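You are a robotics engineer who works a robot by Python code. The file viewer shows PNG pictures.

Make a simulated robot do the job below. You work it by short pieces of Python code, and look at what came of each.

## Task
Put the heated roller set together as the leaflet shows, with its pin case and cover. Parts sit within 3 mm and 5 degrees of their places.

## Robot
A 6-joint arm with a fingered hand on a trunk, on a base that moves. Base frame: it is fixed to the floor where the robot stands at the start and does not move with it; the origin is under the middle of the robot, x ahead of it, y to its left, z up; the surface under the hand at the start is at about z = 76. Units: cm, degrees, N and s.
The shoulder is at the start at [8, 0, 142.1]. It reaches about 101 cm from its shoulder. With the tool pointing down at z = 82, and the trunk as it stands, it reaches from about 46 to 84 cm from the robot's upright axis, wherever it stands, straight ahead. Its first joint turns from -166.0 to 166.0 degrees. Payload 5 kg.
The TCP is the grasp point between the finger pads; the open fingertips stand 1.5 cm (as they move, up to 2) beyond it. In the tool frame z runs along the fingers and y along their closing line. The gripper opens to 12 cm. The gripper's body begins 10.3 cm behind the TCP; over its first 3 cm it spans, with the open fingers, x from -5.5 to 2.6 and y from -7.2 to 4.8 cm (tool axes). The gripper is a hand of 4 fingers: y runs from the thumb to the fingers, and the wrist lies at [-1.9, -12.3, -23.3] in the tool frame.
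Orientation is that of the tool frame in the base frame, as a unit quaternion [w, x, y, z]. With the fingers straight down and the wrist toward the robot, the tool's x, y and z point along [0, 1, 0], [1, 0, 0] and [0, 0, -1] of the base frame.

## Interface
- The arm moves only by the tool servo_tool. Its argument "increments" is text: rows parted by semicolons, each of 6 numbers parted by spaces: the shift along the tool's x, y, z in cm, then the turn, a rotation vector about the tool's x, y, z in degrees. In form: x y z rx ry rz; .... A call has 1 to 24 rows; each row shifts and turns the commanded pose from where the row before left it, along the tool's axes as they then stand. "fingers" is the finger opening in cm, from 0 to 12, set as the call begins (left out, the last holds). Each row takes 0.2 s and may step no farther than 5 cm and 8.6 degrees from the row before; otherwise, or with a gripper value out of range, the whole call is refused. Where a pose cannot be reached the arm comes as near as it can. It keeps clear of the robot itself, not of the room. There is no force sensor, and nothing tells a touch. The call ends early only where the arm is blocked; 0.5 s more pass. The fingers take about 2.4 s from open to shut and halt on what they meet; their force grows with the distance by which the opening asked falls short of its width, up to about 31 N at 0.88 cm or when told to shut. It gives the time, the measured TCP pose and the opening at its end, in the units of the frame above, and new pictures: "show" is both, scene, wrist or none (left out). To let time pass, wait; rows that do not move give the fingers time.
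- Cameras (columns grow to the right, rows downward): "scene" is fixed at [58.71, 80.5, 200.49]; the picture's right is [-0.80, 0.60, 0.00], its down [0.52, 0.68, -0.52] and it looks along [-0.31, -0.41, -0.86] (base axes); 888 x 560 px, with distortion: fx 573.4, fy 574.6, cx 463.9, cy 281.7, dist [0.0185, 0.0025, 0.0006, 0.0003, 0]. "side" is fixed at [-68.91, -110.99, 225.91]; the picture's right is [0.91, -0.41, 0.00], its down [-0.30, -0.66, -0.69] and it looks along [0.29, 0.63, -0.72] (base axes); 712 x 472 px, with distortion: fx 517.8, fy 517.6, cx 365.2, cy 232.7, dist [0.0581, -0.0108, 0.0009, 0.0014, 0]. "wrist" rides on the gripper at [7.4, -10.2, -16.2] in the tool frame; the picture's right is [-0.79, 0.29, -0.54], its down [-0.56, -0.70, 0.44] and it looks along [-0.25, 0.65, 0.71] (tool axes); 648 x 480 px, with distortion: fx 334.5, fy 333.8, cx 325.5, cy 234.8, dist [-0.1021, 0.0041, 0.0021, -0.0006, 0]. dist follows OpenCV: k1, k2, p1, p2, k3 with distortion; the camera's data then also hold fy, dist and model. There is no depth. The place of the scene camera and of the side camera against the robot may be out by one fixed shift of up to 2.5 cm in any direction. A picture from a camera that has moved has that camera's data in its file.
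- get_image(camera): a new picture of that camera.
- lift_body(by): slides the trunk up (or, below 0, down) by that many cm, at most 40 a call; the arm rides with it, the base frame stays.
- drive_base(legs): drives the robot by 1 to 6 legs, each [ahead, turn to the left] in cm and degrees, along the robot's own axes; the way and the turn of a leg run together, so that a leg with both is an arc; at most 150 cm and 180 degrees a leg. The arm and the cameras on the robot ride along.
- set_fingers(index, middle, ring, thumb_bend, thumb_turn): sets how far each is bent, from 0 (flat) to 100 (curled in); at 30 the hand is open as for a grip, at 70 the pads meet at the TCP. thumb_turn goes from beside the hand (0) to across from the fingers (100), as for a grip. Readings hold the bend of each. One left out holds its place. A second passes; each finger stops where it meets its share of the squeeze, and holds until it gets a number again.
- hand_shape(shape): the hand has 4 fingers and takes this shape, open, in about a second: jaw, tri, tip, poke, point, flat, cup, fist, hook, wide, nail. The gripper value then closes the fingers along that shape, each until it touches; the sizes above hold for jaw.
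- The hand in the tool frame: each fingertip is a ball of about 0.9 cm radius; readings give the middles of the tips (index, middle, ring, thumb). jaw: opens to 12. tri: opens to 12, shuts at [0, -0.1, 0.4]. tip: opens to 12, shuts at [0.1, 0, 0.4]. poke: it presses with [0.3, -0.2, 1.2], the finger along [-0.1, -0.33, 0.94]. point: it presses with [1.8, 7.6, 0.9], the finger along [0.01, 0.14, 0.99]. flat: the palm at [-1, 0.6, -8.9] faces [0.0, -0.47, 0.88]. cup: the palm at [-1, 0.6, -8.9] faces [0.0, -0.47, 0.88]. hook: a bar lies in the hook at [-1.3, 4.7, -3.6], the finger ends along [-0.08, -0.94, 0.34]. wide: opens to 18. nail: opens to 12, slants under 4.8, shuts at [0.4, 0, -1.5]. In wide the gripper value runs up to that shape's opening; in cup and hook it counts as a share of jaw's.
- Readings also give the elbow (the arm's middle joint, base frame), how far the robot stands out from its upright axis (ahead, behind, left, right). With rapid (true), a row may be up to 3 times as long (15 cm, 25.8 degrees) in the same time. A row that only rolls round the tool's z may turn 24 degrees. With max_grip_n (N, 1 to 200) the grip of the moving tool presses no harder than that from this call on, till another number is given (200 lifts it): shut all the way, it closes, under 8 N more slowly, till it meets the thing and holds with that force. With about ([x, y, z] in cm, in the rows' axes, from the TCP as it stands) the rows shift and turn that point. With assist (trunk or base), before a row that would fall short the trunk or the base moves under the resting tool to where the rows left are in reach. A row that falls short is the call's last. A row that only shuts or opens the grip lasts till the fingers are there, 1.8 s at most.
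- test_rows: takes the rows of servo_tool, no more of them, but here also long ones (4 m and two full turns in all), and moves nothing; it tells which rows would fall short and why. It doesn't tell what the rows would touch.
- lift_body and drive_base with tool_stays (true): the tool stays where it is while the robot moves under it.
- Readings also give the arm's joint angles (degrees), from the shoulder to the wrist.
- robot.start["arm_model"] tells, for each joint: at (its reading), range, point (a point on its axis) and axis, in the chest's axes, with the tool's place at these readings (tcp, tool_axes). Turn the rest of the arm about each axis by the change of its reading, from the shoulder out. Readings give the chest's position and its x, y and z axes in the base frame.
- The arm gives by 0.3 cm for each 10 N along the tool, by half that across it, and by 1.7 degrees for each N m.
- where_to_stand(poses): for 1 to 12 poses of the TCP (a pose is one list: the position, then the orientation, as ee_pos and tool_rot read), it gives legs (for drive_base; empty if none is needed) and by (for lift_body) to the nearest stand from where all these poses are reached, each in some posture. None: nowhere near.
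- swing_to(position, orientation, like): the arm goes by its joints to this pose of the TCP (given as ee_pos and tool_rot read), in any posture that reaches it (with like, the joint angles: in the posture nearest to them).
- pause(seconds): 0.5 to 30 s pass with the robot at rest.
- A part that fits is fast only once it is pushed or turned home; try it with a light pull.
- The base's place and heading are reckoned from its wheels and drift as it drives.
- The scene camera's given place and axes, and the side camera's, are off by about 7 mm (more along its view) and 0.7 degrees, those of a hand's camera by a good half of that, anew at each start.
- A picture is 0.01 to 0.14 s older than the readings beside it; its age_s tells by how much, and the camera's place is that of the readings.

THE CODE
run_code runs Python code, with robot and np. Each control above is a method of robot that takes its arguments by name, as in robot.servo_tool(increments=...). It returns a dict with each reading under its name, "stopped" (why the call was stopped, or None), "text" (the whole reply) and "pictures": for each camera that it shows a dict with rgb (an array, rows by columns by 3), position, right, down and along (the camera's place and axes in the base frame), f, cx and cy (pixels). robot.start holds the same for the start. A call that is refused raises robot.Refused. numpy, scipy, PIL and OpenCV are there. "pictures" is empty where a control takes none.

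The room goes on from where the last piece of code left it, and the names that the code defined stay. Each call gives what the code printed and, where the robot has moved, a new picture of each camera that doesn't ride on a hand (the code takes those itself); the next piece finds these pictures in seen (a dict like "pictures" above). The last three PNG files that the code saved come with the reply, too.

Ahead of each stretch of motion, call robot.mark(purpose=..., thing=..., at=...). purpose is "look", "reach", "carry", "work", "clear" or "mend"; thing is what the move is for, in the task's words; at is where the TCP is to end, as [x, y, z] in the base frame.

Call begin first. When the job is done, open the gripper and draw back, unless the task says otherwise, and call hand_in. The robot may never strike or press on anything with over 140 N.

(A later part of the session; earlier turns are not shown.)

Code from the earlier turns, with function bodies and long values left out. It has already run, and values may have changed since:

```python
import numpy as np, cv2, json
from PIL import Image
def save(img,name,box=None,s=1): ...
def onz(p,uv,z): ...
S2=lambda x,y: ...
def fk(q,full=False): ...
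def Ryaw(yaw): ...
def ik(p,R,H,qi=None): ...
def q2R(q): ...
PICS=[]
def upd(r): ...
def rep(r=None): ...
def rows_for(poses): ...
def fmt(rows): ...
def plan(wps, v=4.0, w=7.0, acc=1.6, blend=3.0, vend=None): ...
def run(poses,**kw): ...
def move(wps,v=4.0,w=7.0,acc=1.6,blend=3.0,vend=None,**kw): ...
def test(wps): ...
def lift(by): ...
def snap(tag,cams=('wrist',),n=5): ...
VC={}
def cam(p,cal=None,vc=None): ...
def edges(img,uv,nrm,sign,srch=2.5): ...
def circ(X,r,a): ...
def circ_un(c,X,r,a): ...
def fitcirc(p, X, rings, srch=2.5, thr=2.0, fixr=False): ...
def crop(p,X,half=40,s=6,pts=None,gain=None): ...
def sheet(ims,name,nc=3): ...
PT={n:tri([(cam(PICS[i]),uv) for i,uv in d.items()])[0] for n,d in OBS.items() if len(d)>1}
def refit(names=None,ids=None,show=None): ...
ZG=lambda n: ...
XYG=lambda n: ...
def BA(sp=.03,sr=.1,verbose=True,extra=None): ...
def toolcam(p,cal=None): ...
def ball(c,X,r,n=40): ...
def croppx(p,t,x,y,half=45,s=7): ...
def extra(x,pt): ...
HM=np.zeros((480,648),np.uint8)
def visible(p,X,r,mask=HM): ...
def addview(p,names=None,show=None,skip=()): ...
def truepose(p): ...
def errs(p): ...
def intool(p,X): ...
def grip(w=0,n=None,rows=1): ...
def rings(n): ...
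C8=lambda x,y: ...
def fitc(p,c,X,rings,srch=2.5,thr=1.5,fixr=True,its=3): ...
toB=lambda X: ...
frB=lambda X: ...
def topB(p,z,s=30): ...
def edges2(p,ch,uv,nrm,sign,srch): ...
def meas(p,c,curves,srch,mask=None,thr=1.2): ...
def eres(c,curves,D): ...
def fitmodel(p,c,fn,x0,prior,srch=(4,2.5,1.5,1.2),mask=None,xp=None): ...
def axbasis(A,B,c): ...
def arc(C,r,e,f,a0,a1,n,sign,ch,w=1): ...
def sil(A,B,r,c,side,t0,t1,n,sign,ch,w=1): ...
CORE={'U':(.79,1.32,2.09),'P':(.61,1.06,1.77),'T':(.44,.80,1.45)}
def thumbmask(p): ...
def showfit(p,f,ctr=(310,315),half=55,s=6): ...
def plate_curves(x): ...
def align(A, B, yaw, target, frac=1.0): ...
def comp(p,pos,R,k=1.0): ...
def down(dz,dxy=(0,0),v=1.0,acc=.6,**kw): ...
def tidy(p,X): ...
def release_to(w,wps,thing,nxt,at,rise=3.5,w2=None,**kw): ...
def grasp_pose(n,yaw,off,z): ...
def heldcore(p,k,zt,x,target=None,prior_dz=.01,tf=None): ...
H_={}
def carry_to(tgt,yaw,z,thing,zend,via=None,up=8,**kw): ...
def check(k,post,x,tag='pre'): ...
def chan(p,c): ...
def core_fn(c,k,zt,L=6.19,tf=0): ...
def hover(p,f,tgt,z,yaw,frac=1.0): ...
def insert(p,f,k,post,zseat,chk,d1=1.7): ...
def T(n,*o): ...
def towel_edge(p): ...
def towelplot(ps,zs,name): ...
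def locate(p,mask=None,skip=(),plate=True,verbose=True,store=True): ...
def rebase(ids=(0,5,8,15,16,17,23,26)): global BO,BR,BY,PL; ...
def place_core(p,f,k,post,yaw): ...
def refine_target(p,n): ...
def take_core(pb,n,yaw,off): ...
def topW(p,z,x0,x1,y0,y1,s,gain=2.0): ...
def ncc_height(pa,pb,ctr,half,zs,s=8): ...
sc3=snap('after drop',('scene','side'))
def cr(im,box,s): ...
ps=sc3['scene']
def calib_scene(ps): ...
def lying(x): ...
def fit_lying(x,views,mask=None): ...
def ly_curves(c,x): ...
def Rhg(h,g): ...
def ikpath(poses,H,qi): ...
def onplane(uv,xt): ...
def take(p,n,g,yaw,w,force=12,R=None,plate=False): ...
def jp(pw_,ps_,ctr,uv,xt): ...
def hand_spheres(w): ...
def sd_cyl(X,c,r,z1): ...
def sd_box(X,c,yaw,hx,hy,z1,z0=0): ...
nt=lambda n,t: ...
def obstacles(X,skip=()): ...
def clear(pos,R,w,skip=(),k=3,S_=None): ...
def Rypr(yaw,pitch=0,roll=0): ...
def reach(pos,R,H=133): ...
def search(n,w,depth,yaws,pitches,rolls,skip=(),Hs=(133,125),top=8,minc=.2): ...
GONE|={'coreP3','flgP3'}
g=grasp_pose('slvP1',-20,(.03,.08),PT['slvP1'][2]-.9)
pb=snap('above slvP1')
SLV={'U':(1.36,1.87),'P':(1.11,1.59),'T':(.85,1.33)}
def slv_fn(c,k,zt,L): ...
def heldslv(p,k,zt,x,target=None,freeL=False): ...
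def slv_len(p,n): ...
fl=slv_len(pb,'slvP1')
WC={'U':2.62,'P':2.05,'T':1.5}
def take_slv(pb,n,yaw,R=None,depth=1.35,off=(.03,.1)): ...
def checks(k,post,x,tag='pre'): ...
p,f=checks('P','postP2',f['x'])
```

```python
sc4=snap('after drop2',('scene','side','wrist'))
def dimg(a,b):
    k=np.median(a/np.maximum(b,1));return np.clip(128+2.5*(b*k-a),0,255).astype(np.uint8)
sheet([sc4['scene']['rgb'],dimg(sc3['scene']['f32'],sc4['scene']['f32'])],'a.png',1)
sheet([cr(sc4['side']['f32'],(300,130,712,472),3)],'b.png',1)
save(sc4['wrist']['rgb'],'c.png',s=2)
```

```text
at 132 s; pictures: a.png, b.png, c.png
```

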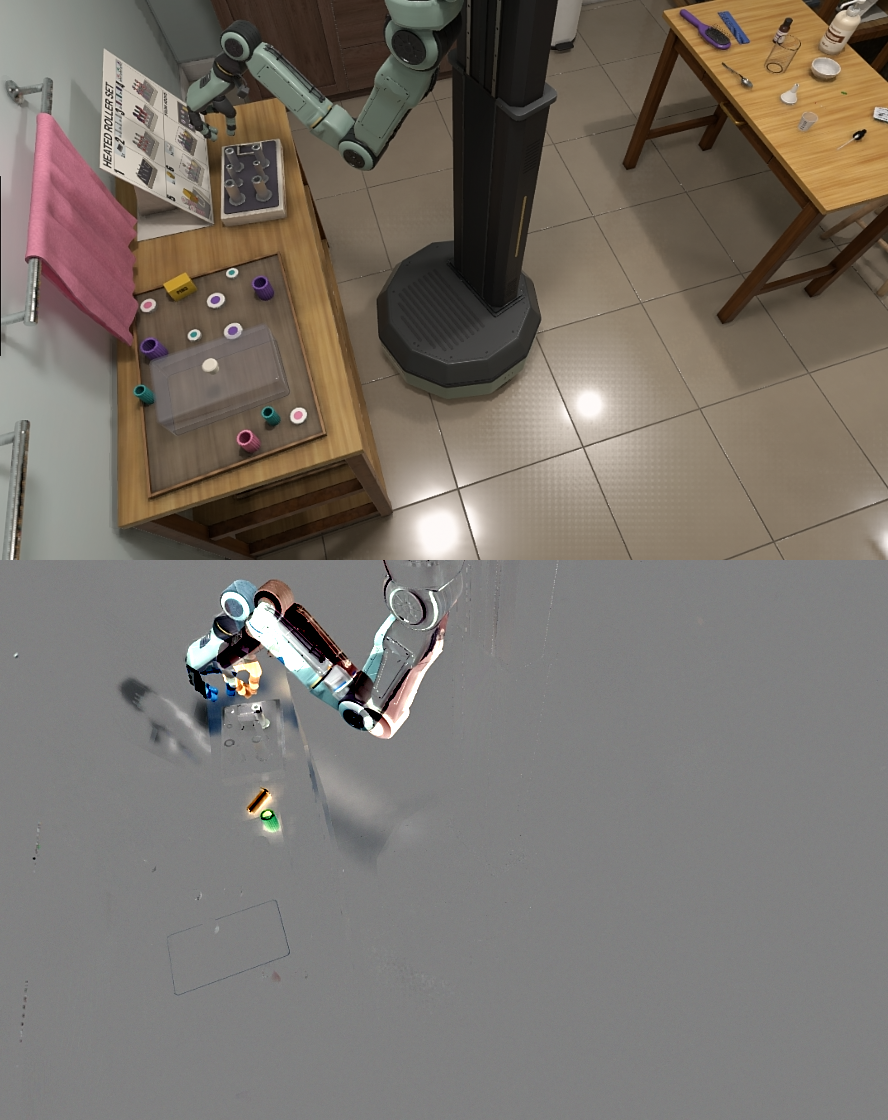

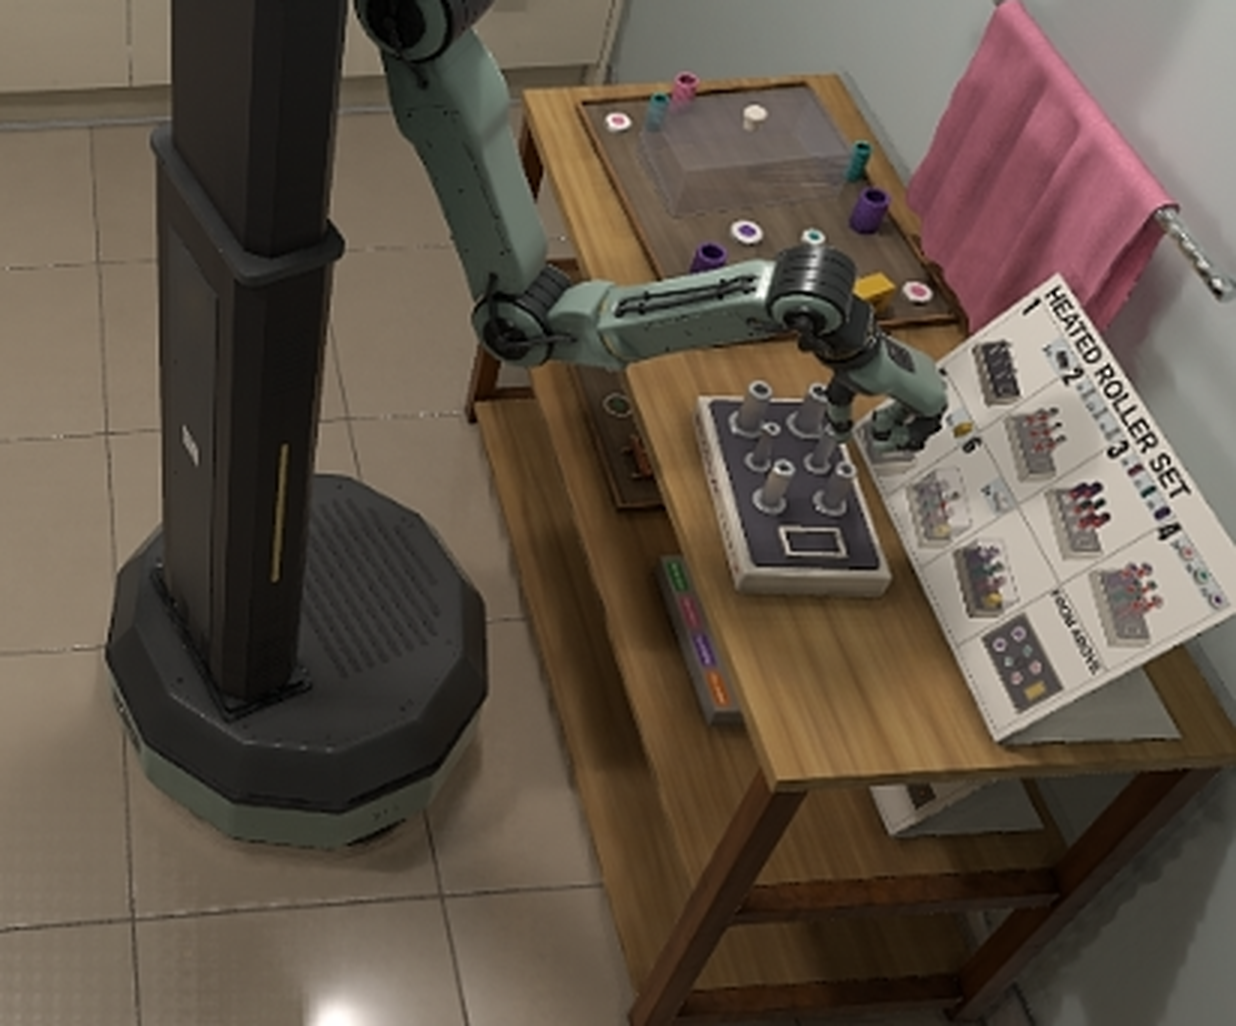

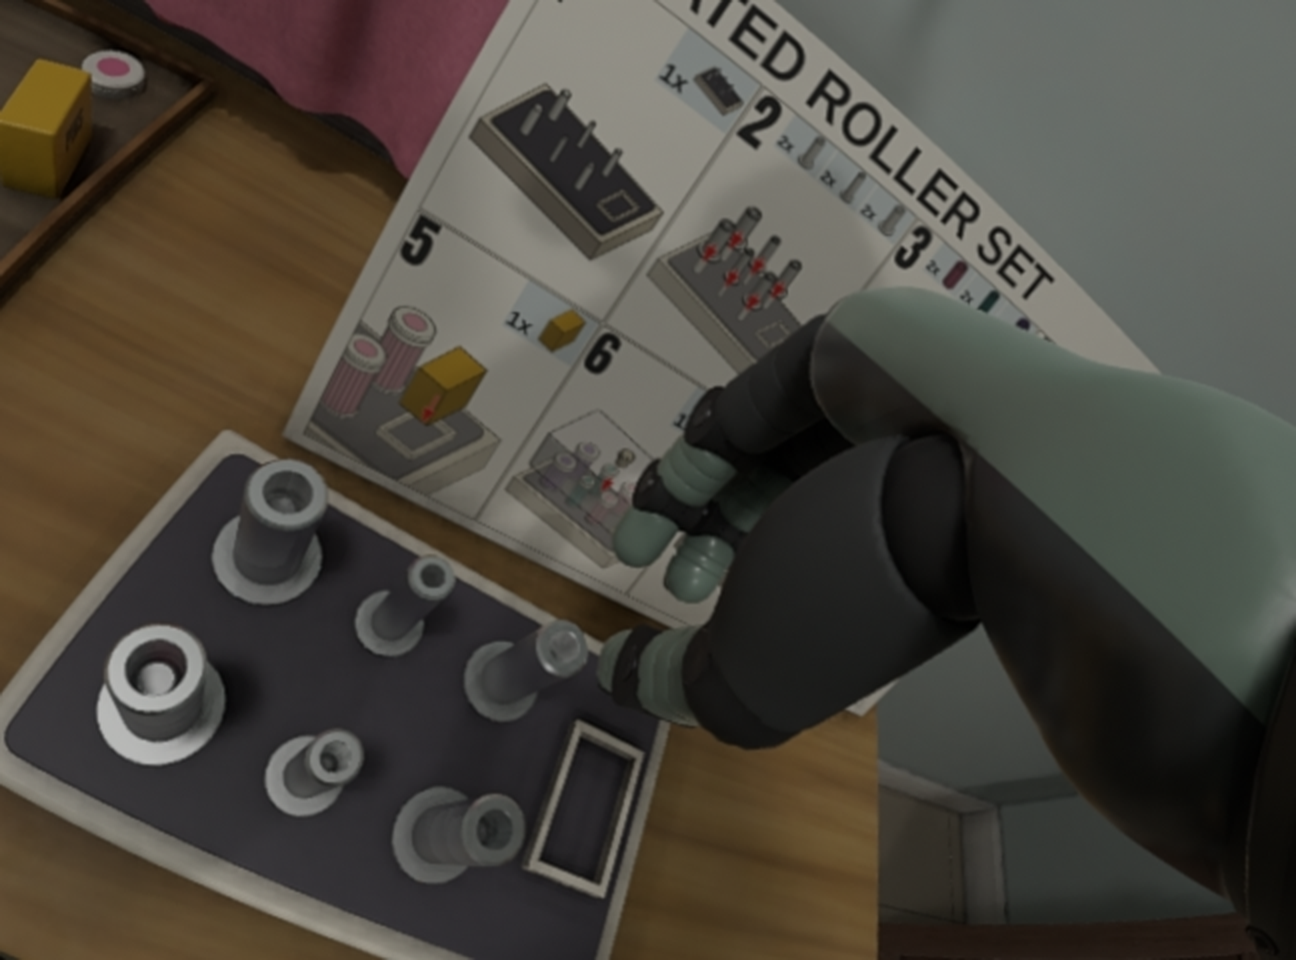

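```python
sheet([sc4['side']['rgb'],dimg(sc3['side']['f32'],sc4['side']['f32'])],'a.png',1)
save(PICS[81]['rgb'],'b.png',s=2)
def pinkblobs(f):
    m=((f[...,0]>1.35*f[...,1]+4)&(f[...,2]>1.03*f[...,1])&(f[...,0]>1.2*f[...,2])).astype(np.uint8)
    n,l,st,ce=cv2.connectedComponentsWithStats(m);return [(ce[i].round(0).tolist(),int(st[i,4])) for i in range(1,n) if st[i,4]>=2]
for c in('scene','side'):
    print(c,'now',pinkblobs(sc4[c]['f32']));print(c,'before',pinkblobs(sc3[c]['f32']));print(c,'seen',pinkblobs(seen[c]['rgb'].astype(float)))
sheet([cr(sc4['scene']['f32']*1.3,(90,40,400,300),5)],'c.png',1)
```

```text
scene now [([680.0, 12.0], 3), ([686.0, 18.0], 4), ([690.0, 22.0], 3), ([694.0, 24.0], 2), ([696.0, 26.0], 2), ([698.0, 30.0], 2), ([704.0, 38.0], 7), ([710.0, 42.0], 2), ([729.0, 45.0], 8), ([712.0, 44.0], 2), ([720.0, 48.0], 2), ([80.0, 234.0], 15358), ([138.0, 117.0], 9), ([142.0, 120.0], 4), ([147.0, 305.0], 41), ([298.0, 415.0], 48), ([248.0, 440.0], 367)]
scene before [([680.0, 12.0], 3), ([682.0, 16.0], 2), ([686.0, 18.0], 4), ([690.0, 22.0], 3), ([695.0, 26.0], 5), ([698.0, 30.0], 2), ([704.0, 38.0], 7), ([710.0, 42.0], 2), ([729.0, 45.0], 8), ([712.0, 44.0], 2), ([719.0, 48.0], 3), ([80.0, 234.0], 15378), ([138.0, 117.0], 8), ([142.0, 120.0], 4), ([269.0, 260.0], 274), ([50.0, 299.0], 6), ([147.0, 305.0], 41), ([298.0, 415.0], 48), ([248.0, 440.0], 365)]
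scene seen [([680.0, 12.0], 3), ([682.0, 16.0], 2), ([686.0, 18.0], 4), ([690.0, 22.0], 3), ([695.0, 26.0], 5), ([698.0, 30.0], 2), ([704.0, 38.0], 7), ([710.0, 42.0], 2), ([729.0, 45.0], 8), ([712.0, 44.0], 2), ([719.0, 48.0], 3), ([80.0, 234.0], 15359), ([138.0, 117.0], 8), ([142.0, 120.0], 4), ([43.0, 293.0], 6), ([56.0, 298.0], 3), ([51.0, 301.0], 3), ([147.0, 305.0], 41), ([298.0, 415.0], 48), ([248.0, 440.0], 363)]
side now [([644.0, 191.0], 5655), ([528.0, 159.0], 58), ([506.0, 170.0], 5), ([590.0, 207.0], 2), ([606.0, 227.0], 10), ([678.0, 286.0], 4), ([661.0, 294.0], 15), ([662.0, 303.0], 2), ([530.0, 334.0], 24), ([103.0, 377.0], 7), ([101.0, 388.0], 2), ([81.0, 396.0], 2), ([98.0, 394.0], 2), ([95.0, 399.0], 3), ([94.0, 409.0], 15), ([85.0, 407.0], 3), ([84.0, 414.0], 2), ([83.0, 424.0], 8), ([93.0, 424.0], 4), ([91.0, 430.0], 4), ([85.0, 432.0], 7)]
side before [([644.0, 191.0], 5659), ([528.0, 159.0], 59), ([506.0, 170.0], 5), ([595.0, 200.0], 2), ([591.0, 207.0], 3), ([606.0, 227.0], 10), ([678.0, 286.0], 4), ([661.0, 294.0], 15), ([530.0, 334.0], 22), ([103.0, 376.0], 9), ([102.0, 384.0], 3), ([101.0, 388.0], 2), ([81.0, 396.0], 2), ([98.0, 394.0], 2), ([96.0, 398.0], 4), ([94.0, 409.0], 15), ([85.0, 407.0], 3), ([84.0, 414.0], 2), ([83.0, 423.0], 7), ([93.0, 424.0], 4), ([91.0, 430.0], 4), ([85.0, 432.0], 7)]
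side seen [([644.0, 191.0], 5653), ([528.0, 159.0], 58), ([506.0, 170.0], 5), ([590.0, 207.0], 2), ([606.0, 227.0], 10), ([677.0, 286.0], 3), ([661.0, 294.0], 16), ([662.0, 302.0], 2), ([530.0, 335.0], 17), ([103.0, 377.0], 7), ([102.0, 384.0], 2), ([101.0, 388.0], 2), ([81.0, 396.0], 2), ([98.0, 394.0], 2), ([82.0, 398.0], 2), ([95.0, 399.0], 3), ([94.0, 406.0], 9), ([85.0, 407.0], 3), ([84.0, 414.0], 2), ([94.0, 414.0], 5), ([83.0, 424.0], 8), ([93.0, 424.0], 4), ([85.0, 432.0], 7), ([90.0, 432.0], 2)]
at 132 s; pictures: a.png, b.png, c.png
```

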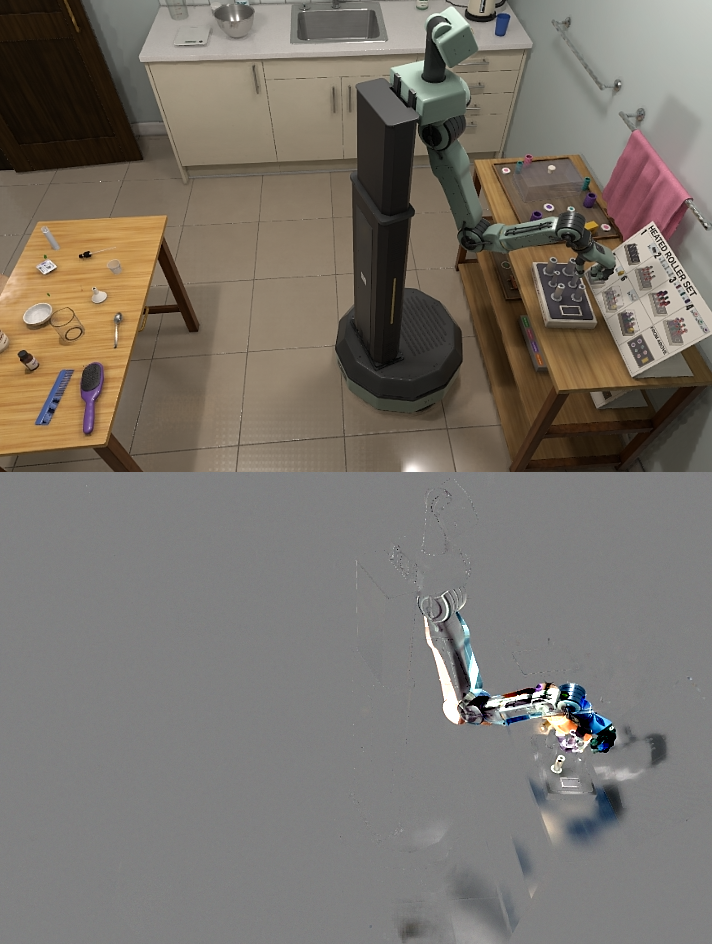

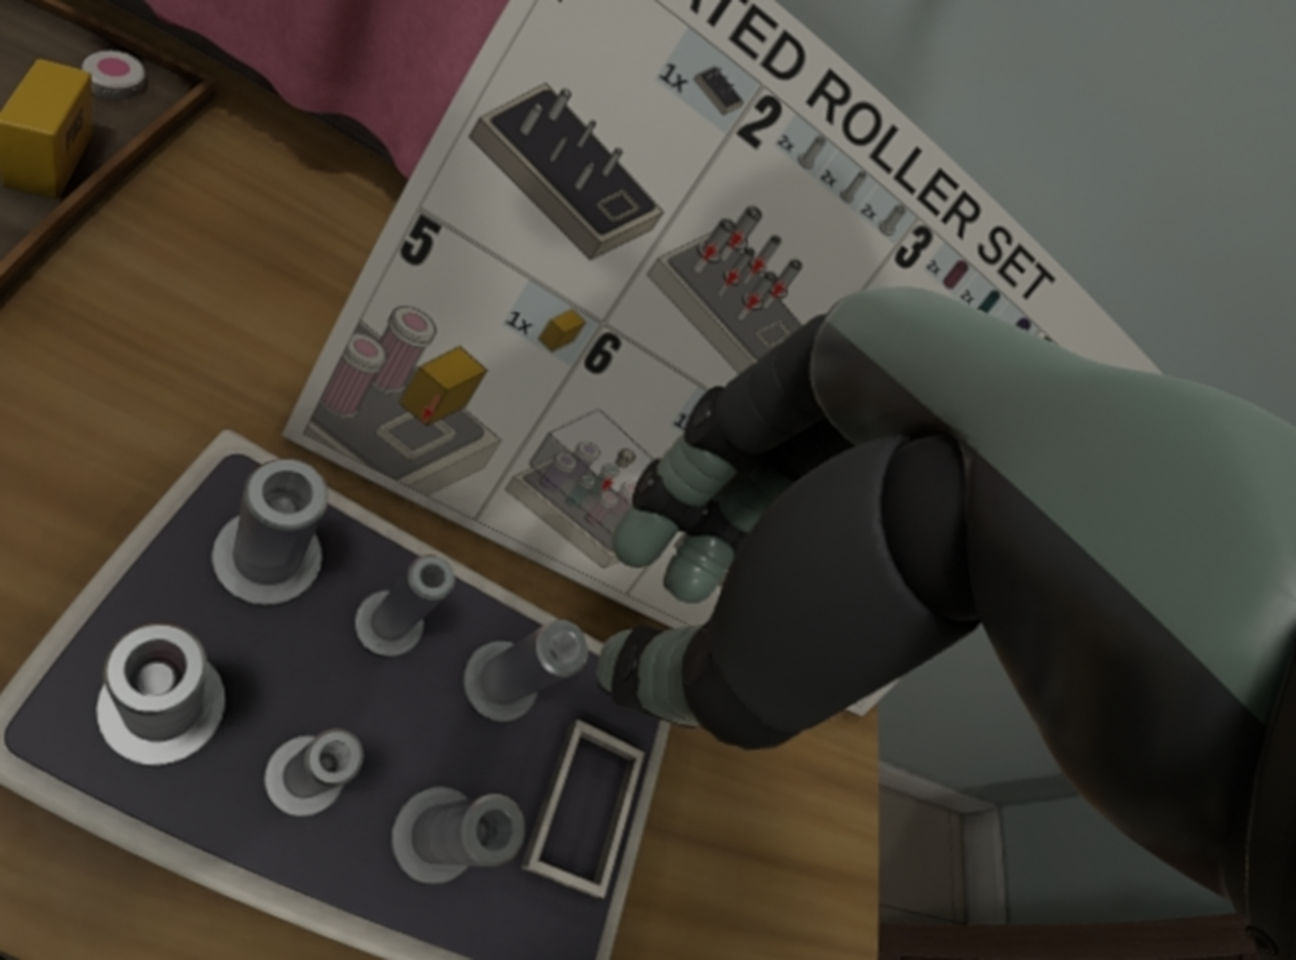

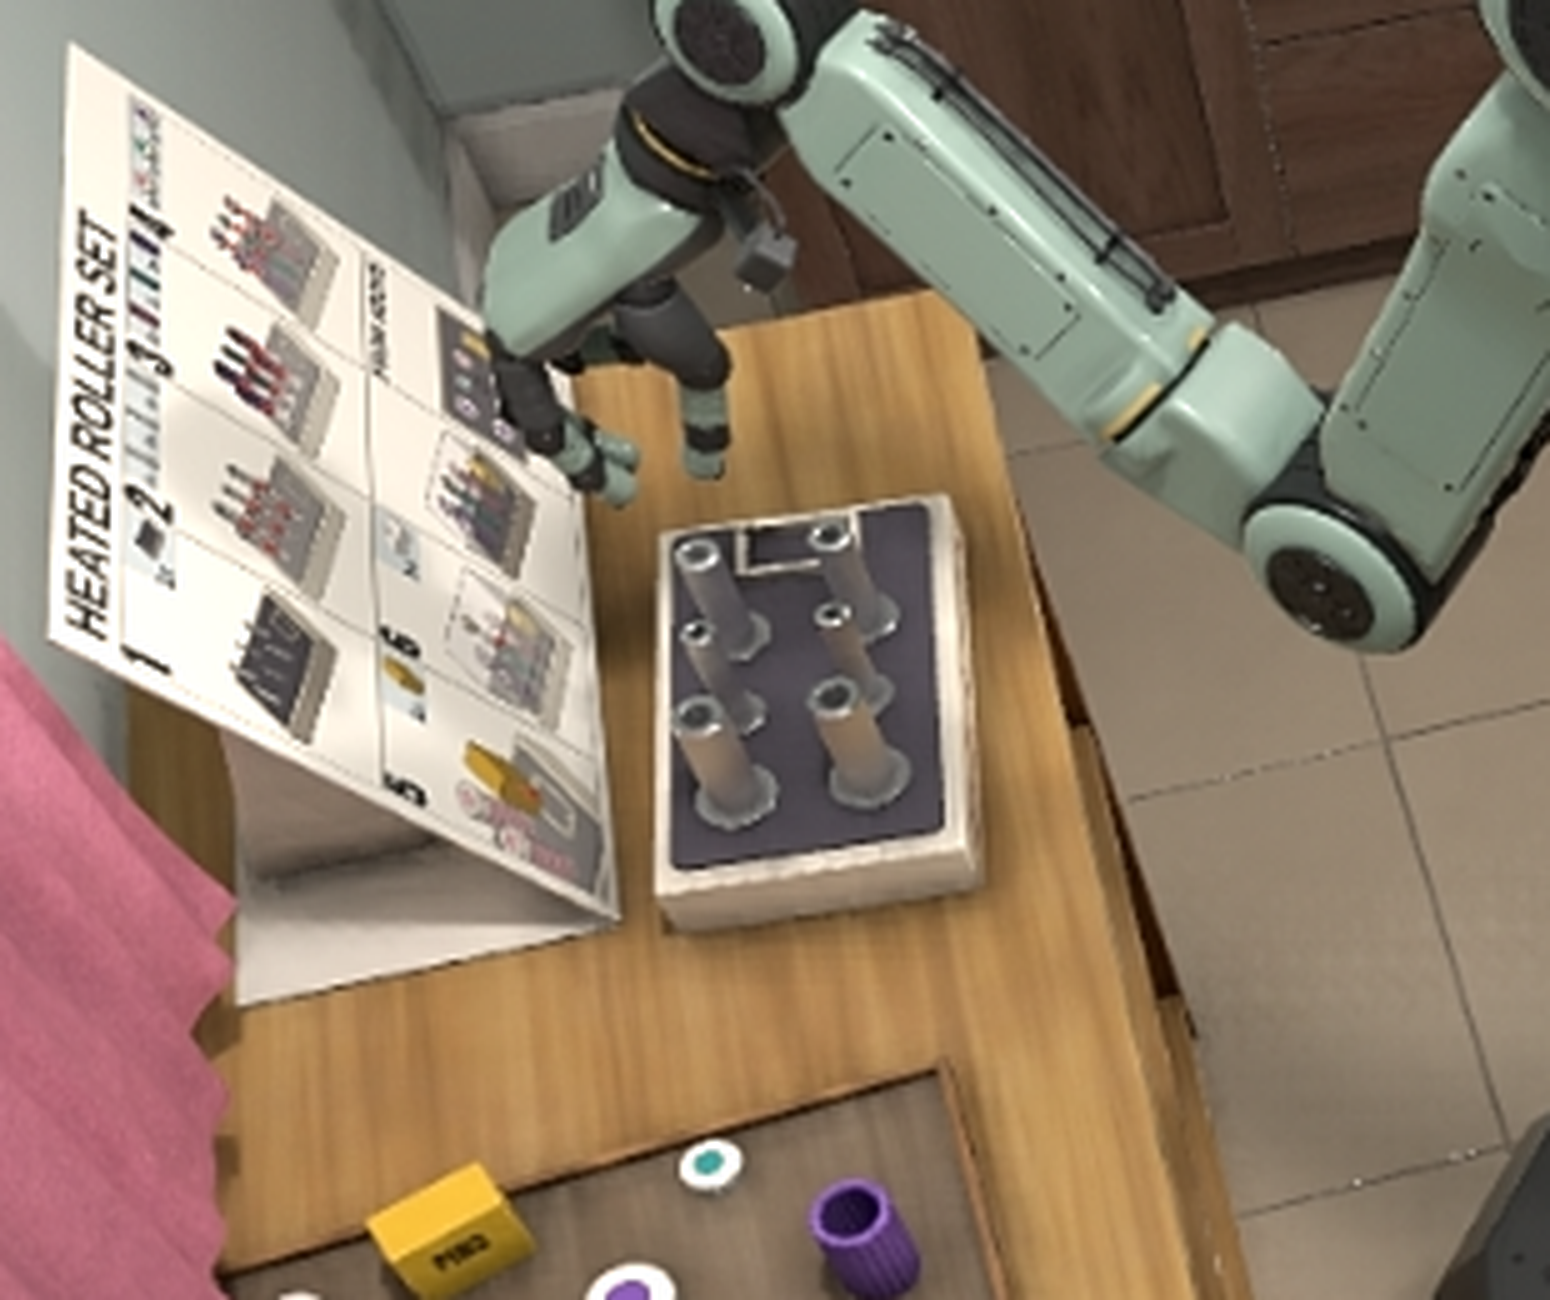

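```python
for i in (57,73,74,81):
    p_=PICS[i];o=[]
    for k in ['U1','U2','T1','T2','P1','P2']:
        X=np.r_[PT['post'+k][:2],87.1]
        if not visible(p_,X,CORE[k[0]][1],HM): continue
        ff=fitc(p_,cam(p_),X,[(CORE[k[0]][1]-.03,0,'L',None)],srch=2.5)
        ff2=fitc(p_,cam(p_),np.r_[X[:2],80.9],[(CORE[k[0]][2],-1,'B',(180,110))],srch=2.5)
        o.append('%s top%s flg%s'%(k,(ff['X']-X)[:2],(ff2['X']-X)[:2]))
    print(i,*o)
def enh(f,g=2.2): return 255*np.clip(f*g/255,0,1)**.75
sheet([cr(enh(x['side']['f32'],1.5),(440,225,712,472),3.4) for x in (sc3,sc4)],'a.png',2)
sheet([cr(enh(x['scene']['f32'],1.5),(120,60,470,560),2.6) for x in (sc3,sc4)],'b.png',2)
Sd=cam(sc4['side'])
print('floor pts side',onz(Sd,[(457,270),(512,470),(712,471),(400,471),(300,471)],0))
print('floor pts scene',onz(cam(ps),[(390,516),(330,248),(300,110),(455,75),(200,90)],0))
```

```text
57 U1 top[ 0.08 -0.09] flg[ 0.06 -0.05] U2 top[ 0.01 -0.08] flg[ 0.04 -0.03] T1 top[ 0.09 -0.04] flg[ 0.07 -0.01] T2 top[-0.04  0.17] flg[0.03 0.06]
73 U1 top[ 0.08 -0.11] flg[ 0.05 -0.05] U2 top[ 0.01 -0.11] flg[ 0.03 -0.04] T1 top[ 0.08 -0.07] flg[ 0.06 -0.02] T2 top[-0.08  0.11] flg[0.02 0.05]
74 U1 top[ 0.09 -0.12] flg[ 0.06 -0.05] U2 top[ 0.04 -0.11] flg[ 0.02 -0.03] T1 top[ 0.08 -0.05] flg[ 0.07 -0.01] T2 top[-0.04  0.18] flg[0.01 0.07]
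81 U1 top[0.02 0.  ] flg[ 0.03 -0.05] U2 top[ 0.09 -0.1 ] flg[ 0.04 -0.05] T1 top[ 0.05 -0.07] flg[ 0.05 -0.03] T2 top[ 0.08 -0.03] flg[0.03 0.02] P1 top[ 0.1  -0.05] flg[ 0.02 -0.01]
floor pts side [[ 56.06  39.01   0.  ]
 [ 19.87 -62.65   0.  ]
 [ 94.28 -95.02   0.  ]
 [-22.79 -44.2    0.  ]
 [-60.67 -27.01   0.  ]]
floor pts scene [[  57.5    40.17    0.  ]
 [  19.2   -62.77    0.  ]
 [ -11.27 -142.91    0.  ]
 [ -88.14 -118.02    0.  ]
 [  21.76 -185.05    0.  ]]
at 132 s; pictures: a.png, b.png
```

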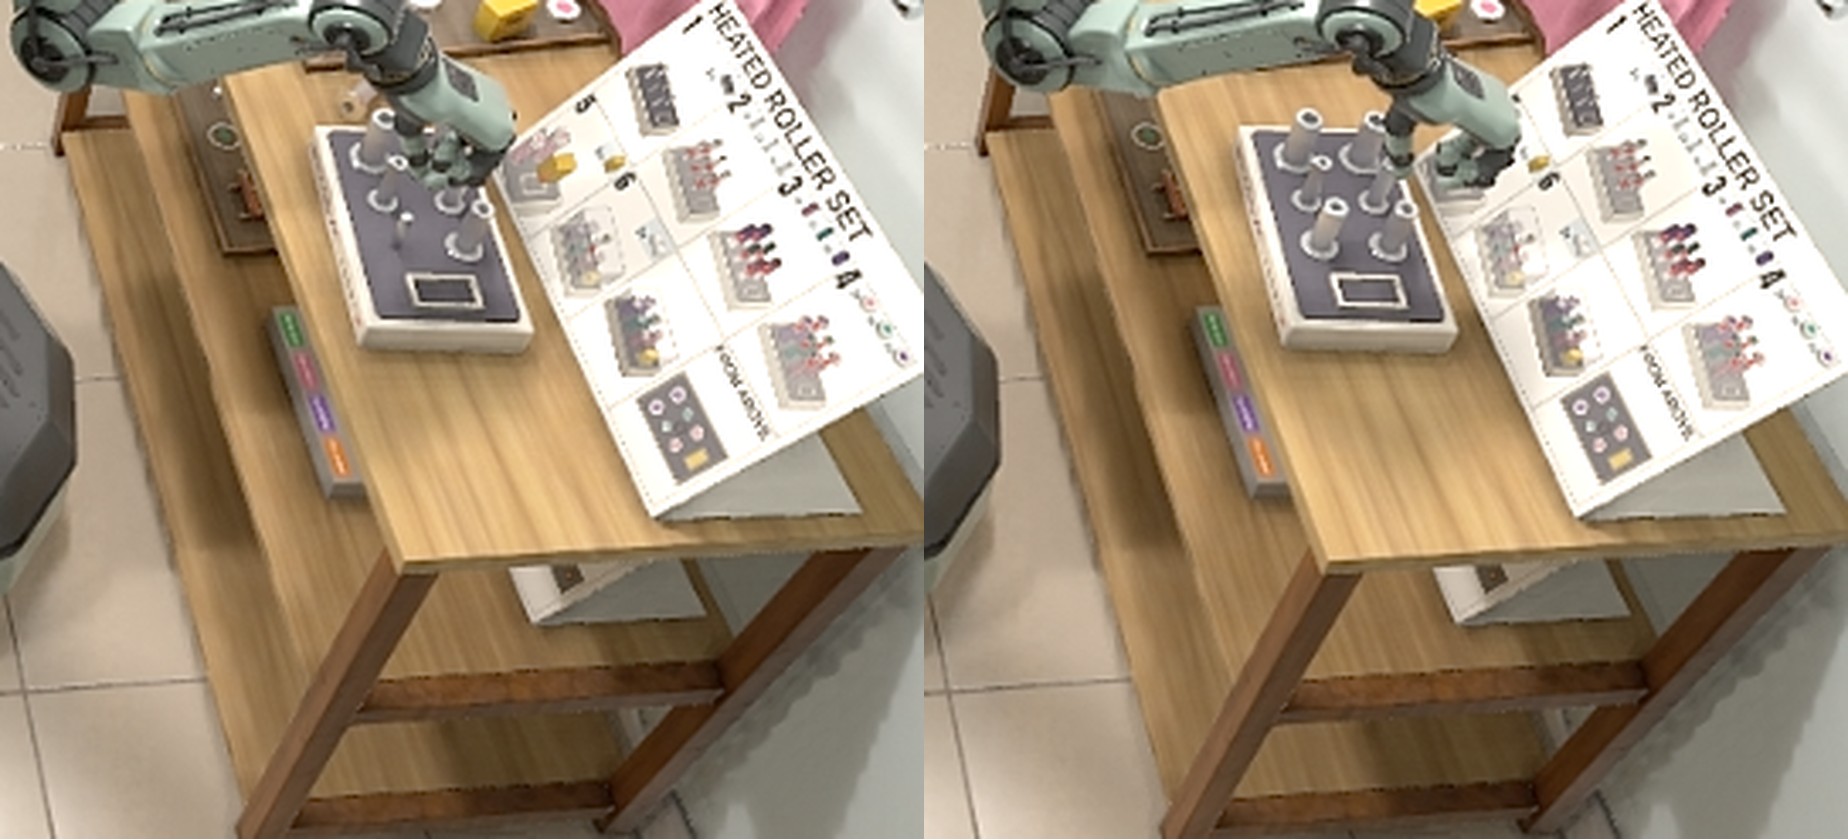

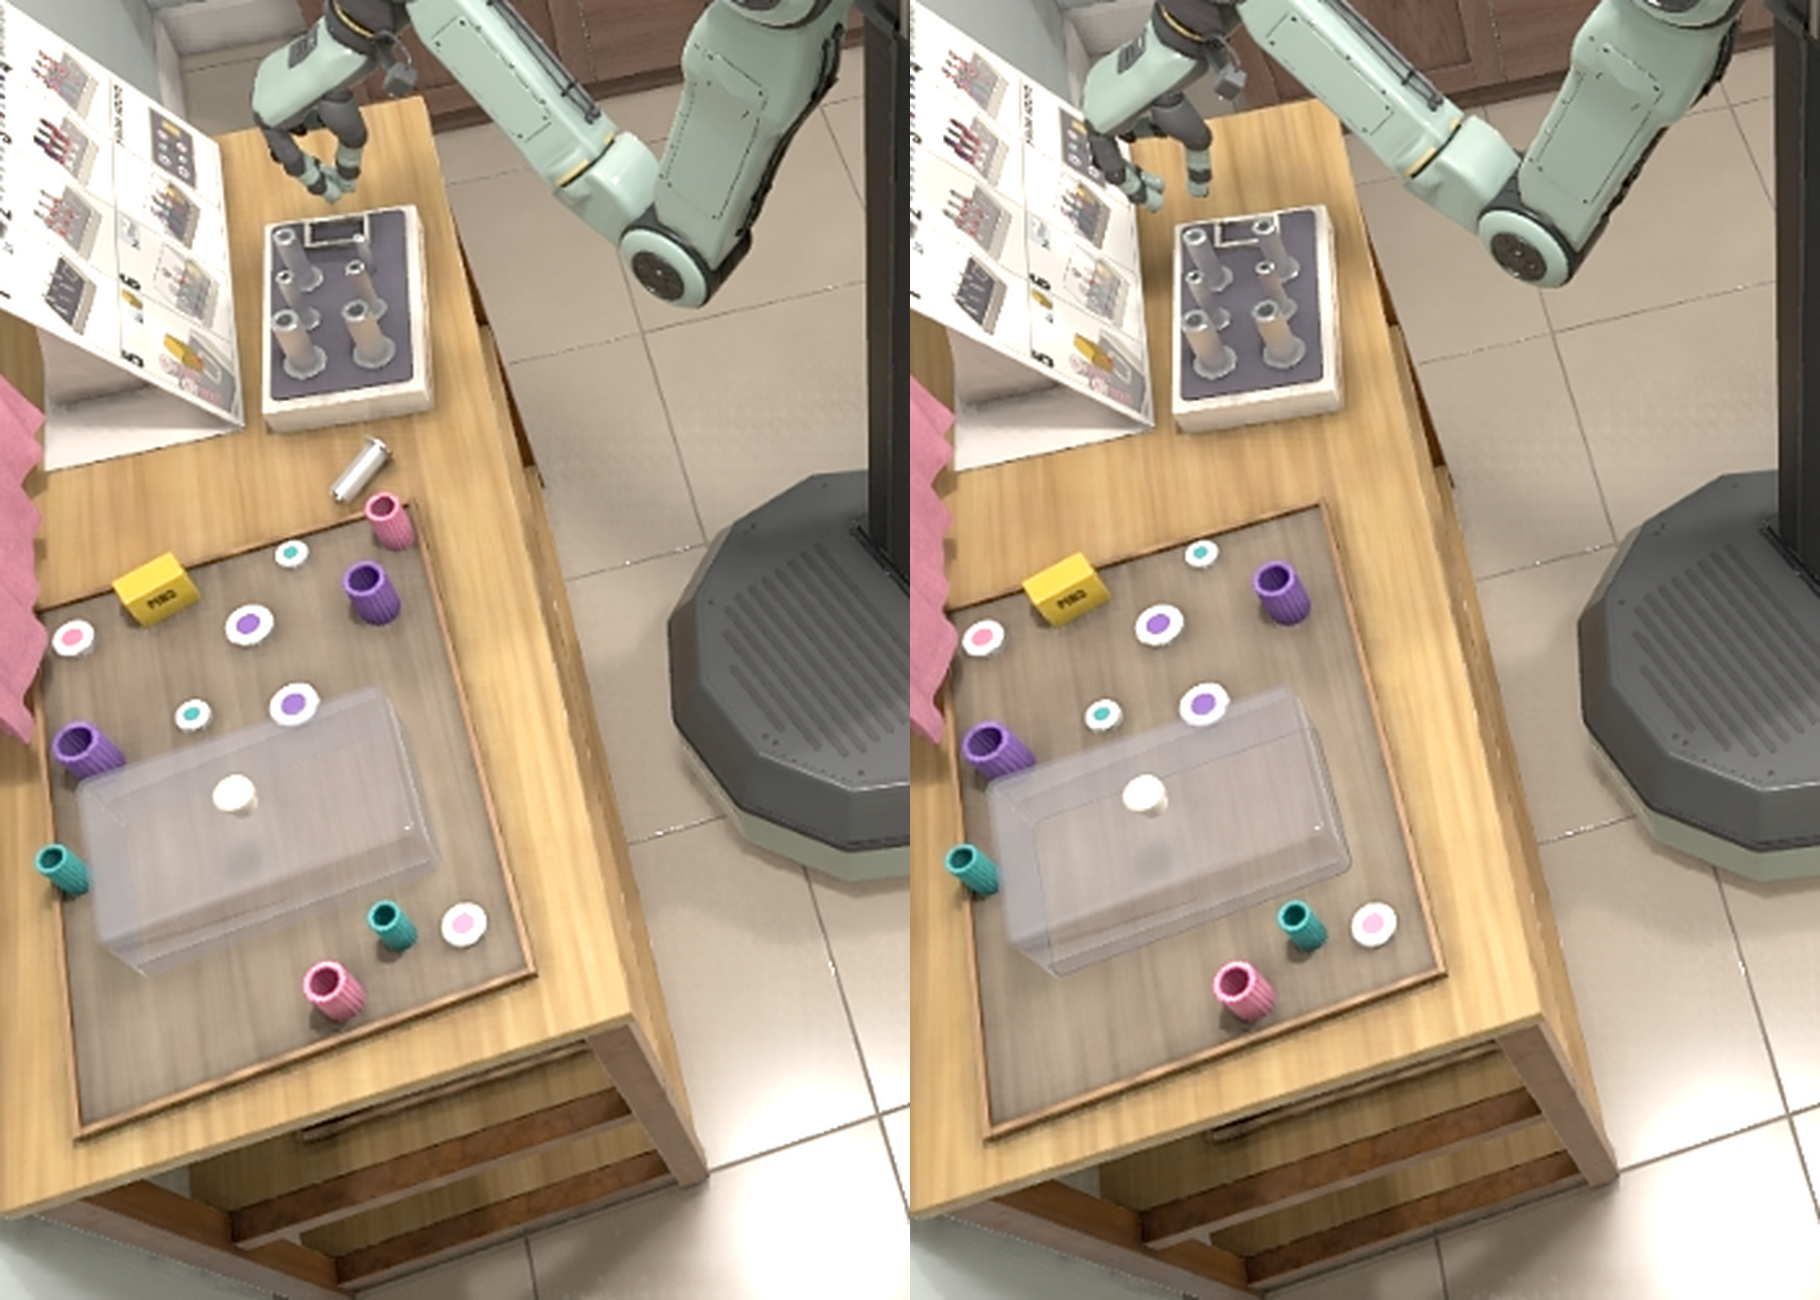

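```python
g=grasp_pose('slvU1',-20,(.0,.1),PT['slvU1'][2]-.9)
robot.mark(purpose='reach',thing='purple roller sleeve',at=tidy(0,g))
move([((48,-22,92.5),-24),(g+[0,0,7],-20),(g+[0,0,3.2],-20)],blend=4,fingers=4.6)
pb=snap('above slvU1');locate(pb);refine_target(pb,'slvU1')
sc5=snap('s',('scene','side'))
for c in('scene','side'):
    b0=[x[0] for x in pinkblobs(sc3[c]['f32'])];print(c,[x for x in pinkblobs(sc5[c]['f32']) if min(np.linalg.norm(np.array(b0)-x[0],axis=1))>6])
sheet([cr(enh(sc5['scene']['f32'],1.5),(140,0,560,280),3.5)],'a.png',1)
save(pb['rgb'],'b.png',s=2)
```

```text
t 135.7 pos [54.16, -5.57, 84.68] err [-0.06  0.02 -0.02] rot err [-0.07  0.09 -0.04] w 4.27 H 132.99 stop None q [5.3, 0.1, 0.0, 124.1, -8.8, -88.3, 12.0]
view 85 vc [-0.03 -0.04  0.07  0.19  0.16 -0.05] sd [0.02 0.03 0.03] plate n 39 rms 0.15 capU2[ 0.2 -0.1] capT2[-0.  -0.1] slvU2[-0.2 -0. ] slvT1[-0.6  0.2]
  true-cmd [-0.08  0.06  0.13] [ 0.11  0.33 -0.08]
target shift [-0.04  0.01  0.  ] rms 0.31 45
scene []
side [([531.0, 216.0], 2)]
at 136 s; pictures: scene, side, a.png, b.png
```

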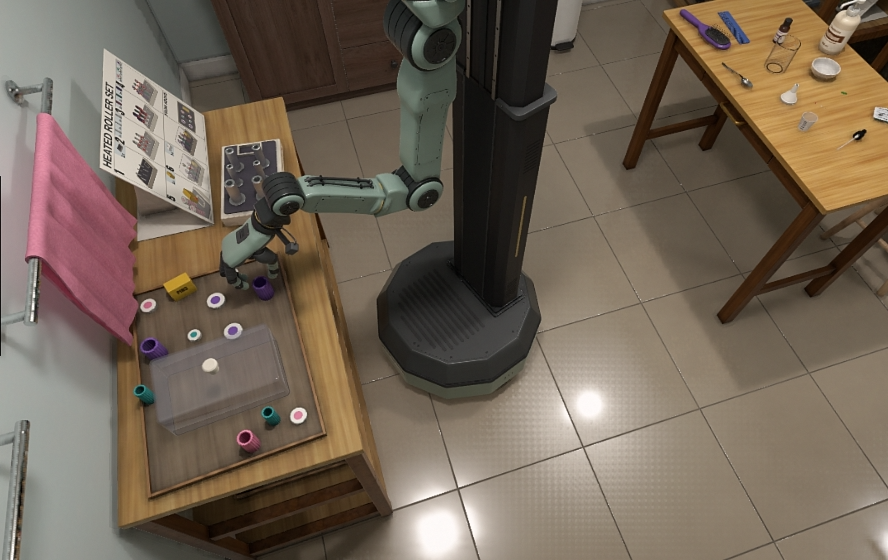

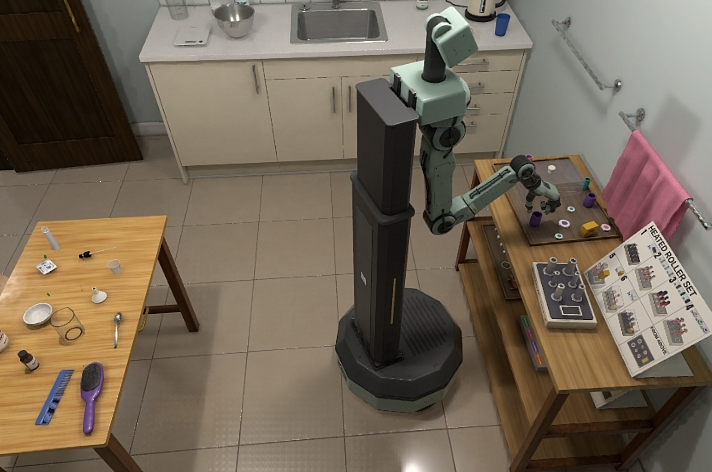

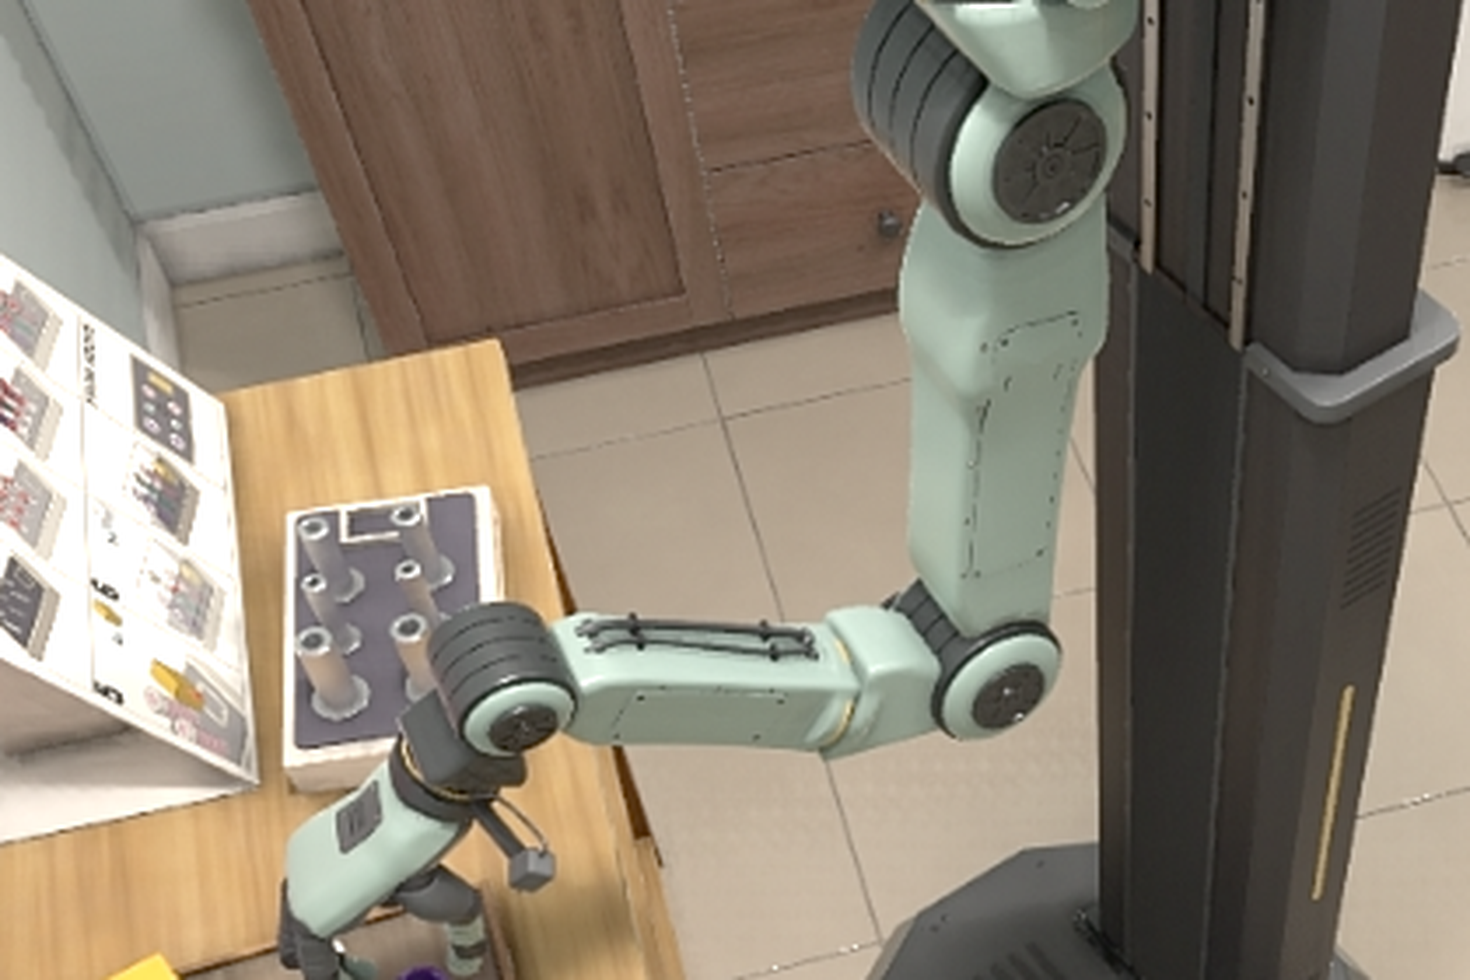

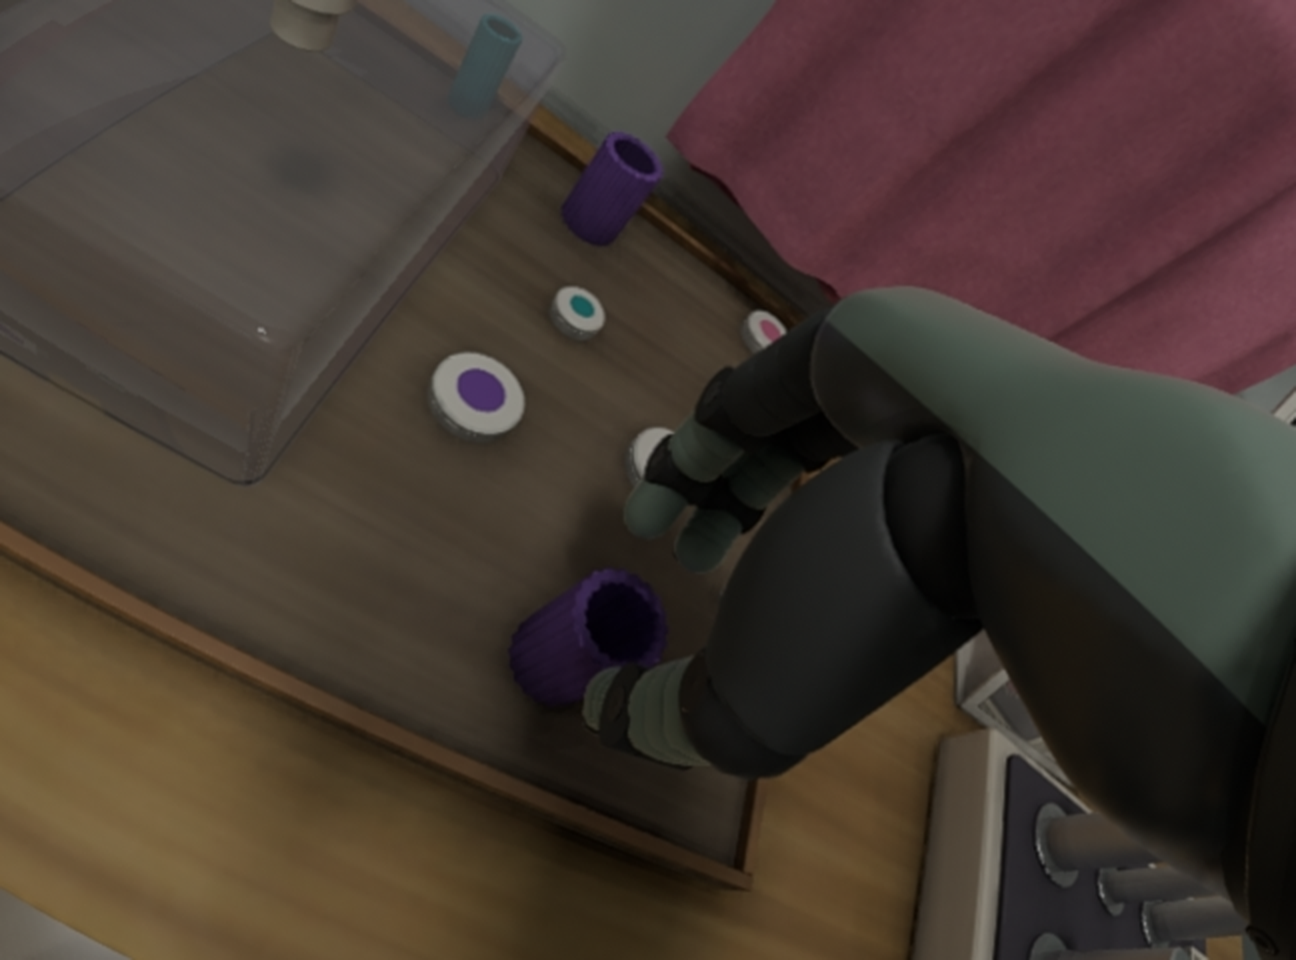

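```python
locate(pb,plate=False);refine_target(pb,'slvU1')
WC={'U':3.05,'P':2.5,'T':1.92}
def take_slv(pb,n,yaw,R=None,depth=1.45,off=(0,.1),force=4):
    k=n[3];R=Ryaw(yaw) if R is None else R
    g=PT[n]-[0,0,depth]-R@np.r_[off,.45]
    h=take(pb,n,g,yaw,WC[k],force,R)
    H_['L']=5.3
    f0=heldslv(H_['pre'],k,H_['zt'],np.r_[H_['t'][:2],intool(H_['pre'],PT[n]-[0,0,5.3])[:2],0]);f=heldslv(h,k,H_['zt'],f0['x'])
    H_['f0']=f0;sheet([showfit(H_['pre'],f0),showfit(h,f)],'b.png',2)
    return f
f=take_slv(pb,'slvU1',-20)
robot.mark(purpose='carry',thing='purple roller sleeve',at=[41,-30.4,85.6])
down(-.4,v=.3,acc=.3)
ims=[]
for k_ in range(3):
    if k_: r=upd(robot.pause(seconds=1.0));rep()
    p=snap('hold');VC[p['id']]=VC[H_['pre']['id']];f=heldslv(p,'U',H_['zt'],f['x']);print(p['tips'].tolist());ims.append(showfit(p,f))
sheet(ims,'a.png',3)
```

```text
view 85 vc [ 0.04 -0.06 -0.01 -0.02  0.09  0.03] sd [0.03 0.02 0.06] plate n 0 rms 0.00 capU2[ 0.  -0.1] capT2[0. 0.] slvU2[0.1 0.1] slvT1[-0.3 -0. ]
  true-cmd [-0.02  0.04  0.06] [-0.1   0.26 -0.  ]
target shift [0.04 0.01 0.  ] rms 0.31 45
t 136.8 pos [54.25, -5.56, 81.31] err [ 0.01  0.05 -0.03] rot err [-0.17  0.35 -0.05] w 4.27 H 132.99 stop None q [5.4, -2.0, 0.0, 120.1, -8.9, -82.3, 12.9]
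view 88 vc [ 0.15 -0.05  0.02  0.02  0.01 -0.06] sd [0.04 0.02 0.05] plate n 0 rms 0.00 capU2[ 0. -0.] capT2[-0. -0.] slvU2[0.  0.1]
  true-cmd [0.   0.01 0.04] [-0.06  0.51 -0.06]
in tool [ 0.02  0.06 -1.02]
t 137.9 pos [54.22, -5.55, 81.31] err [-0.02  0.06 -0.03] rot err [-0.17  0.35 -0.05] w 3.2 H 132.99 stop None q [5.4, -2.0, 0.0, 120.1, -8.9, -82.3, 12.9]
[[1.09, 2.45, 0.5], [-1.08, 2.53, 0.4], [-3.35, -0.76, -7.09], [-0.04, -2.52, 0.43]]
held [0.05 0.09 0.03 0.08 0.  ] rms 0.26 [51, 23, 44, 30, 0]
held [0.04 0.15 0.02 0.15 0.  ] rms 0.26 [38, 16, 46, 30, 0]
t 138.7 pos [54.35, -5.65, 81.72] err [ 0.11 -0.04 -0.02] rot err [-0.17  0.35 -0.05] w 3.21 H 132.99 stop None q [5.4, -1.8, 0.0, 120.7, -8.8, -83.1, 12.8]
held [0.03 0.14 0.04 0.1  0.  ] rms 0.25 [37, 15, 47, 30, 0]
[[1.09, 2.45, 0.5], [-1.08, 2.53, 0.4], [-3.36, -0.6, -7.34], [-0.02, -2.56, 0.38]]
t 139.7 pos [54.37, -5.65, 81.72] err [ 0.13 -0.04 -0.02] rot err [-0.26  0.28 -0.05] w 3.2 H 132.99 stop None q [5.4, -1.8, 0.0, 120.7, -8.8, -83.0, 12.8]
held [0.04 0.16 0.01 0.09 0.  ] rms 0.27 [42, 16, 48, 30, 0]
[[1.09, 2.45, 0.5], [-1.08, 2.53, 0.4], [-3.31, -0.69, -7.34], [-0.05, -2.55, 0.29]]
t 140.7 pos [54.37, -5.65, 81.72] err [ 0.13 -0.04 -0.02] rot err [-0.17  0.35 -0.05] w 3.2 H 132.99 stop None q [5.4, -1.8, 0.0, 120.7, -8.8, -83.0, 12.8]
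held [ 0.03  0.16 -0.16  0.08  0.  ] rms 0.26 [44, 16, 45, 30, 0]
[[1.09, 2.45, 0.5], [-1.08, 2.53, 0.4], [-3.23, -0.63, -7.43], [-0.09, -2.53, 0.36]]
at 141 s; pictures: scene, side, b.png, a.png
```

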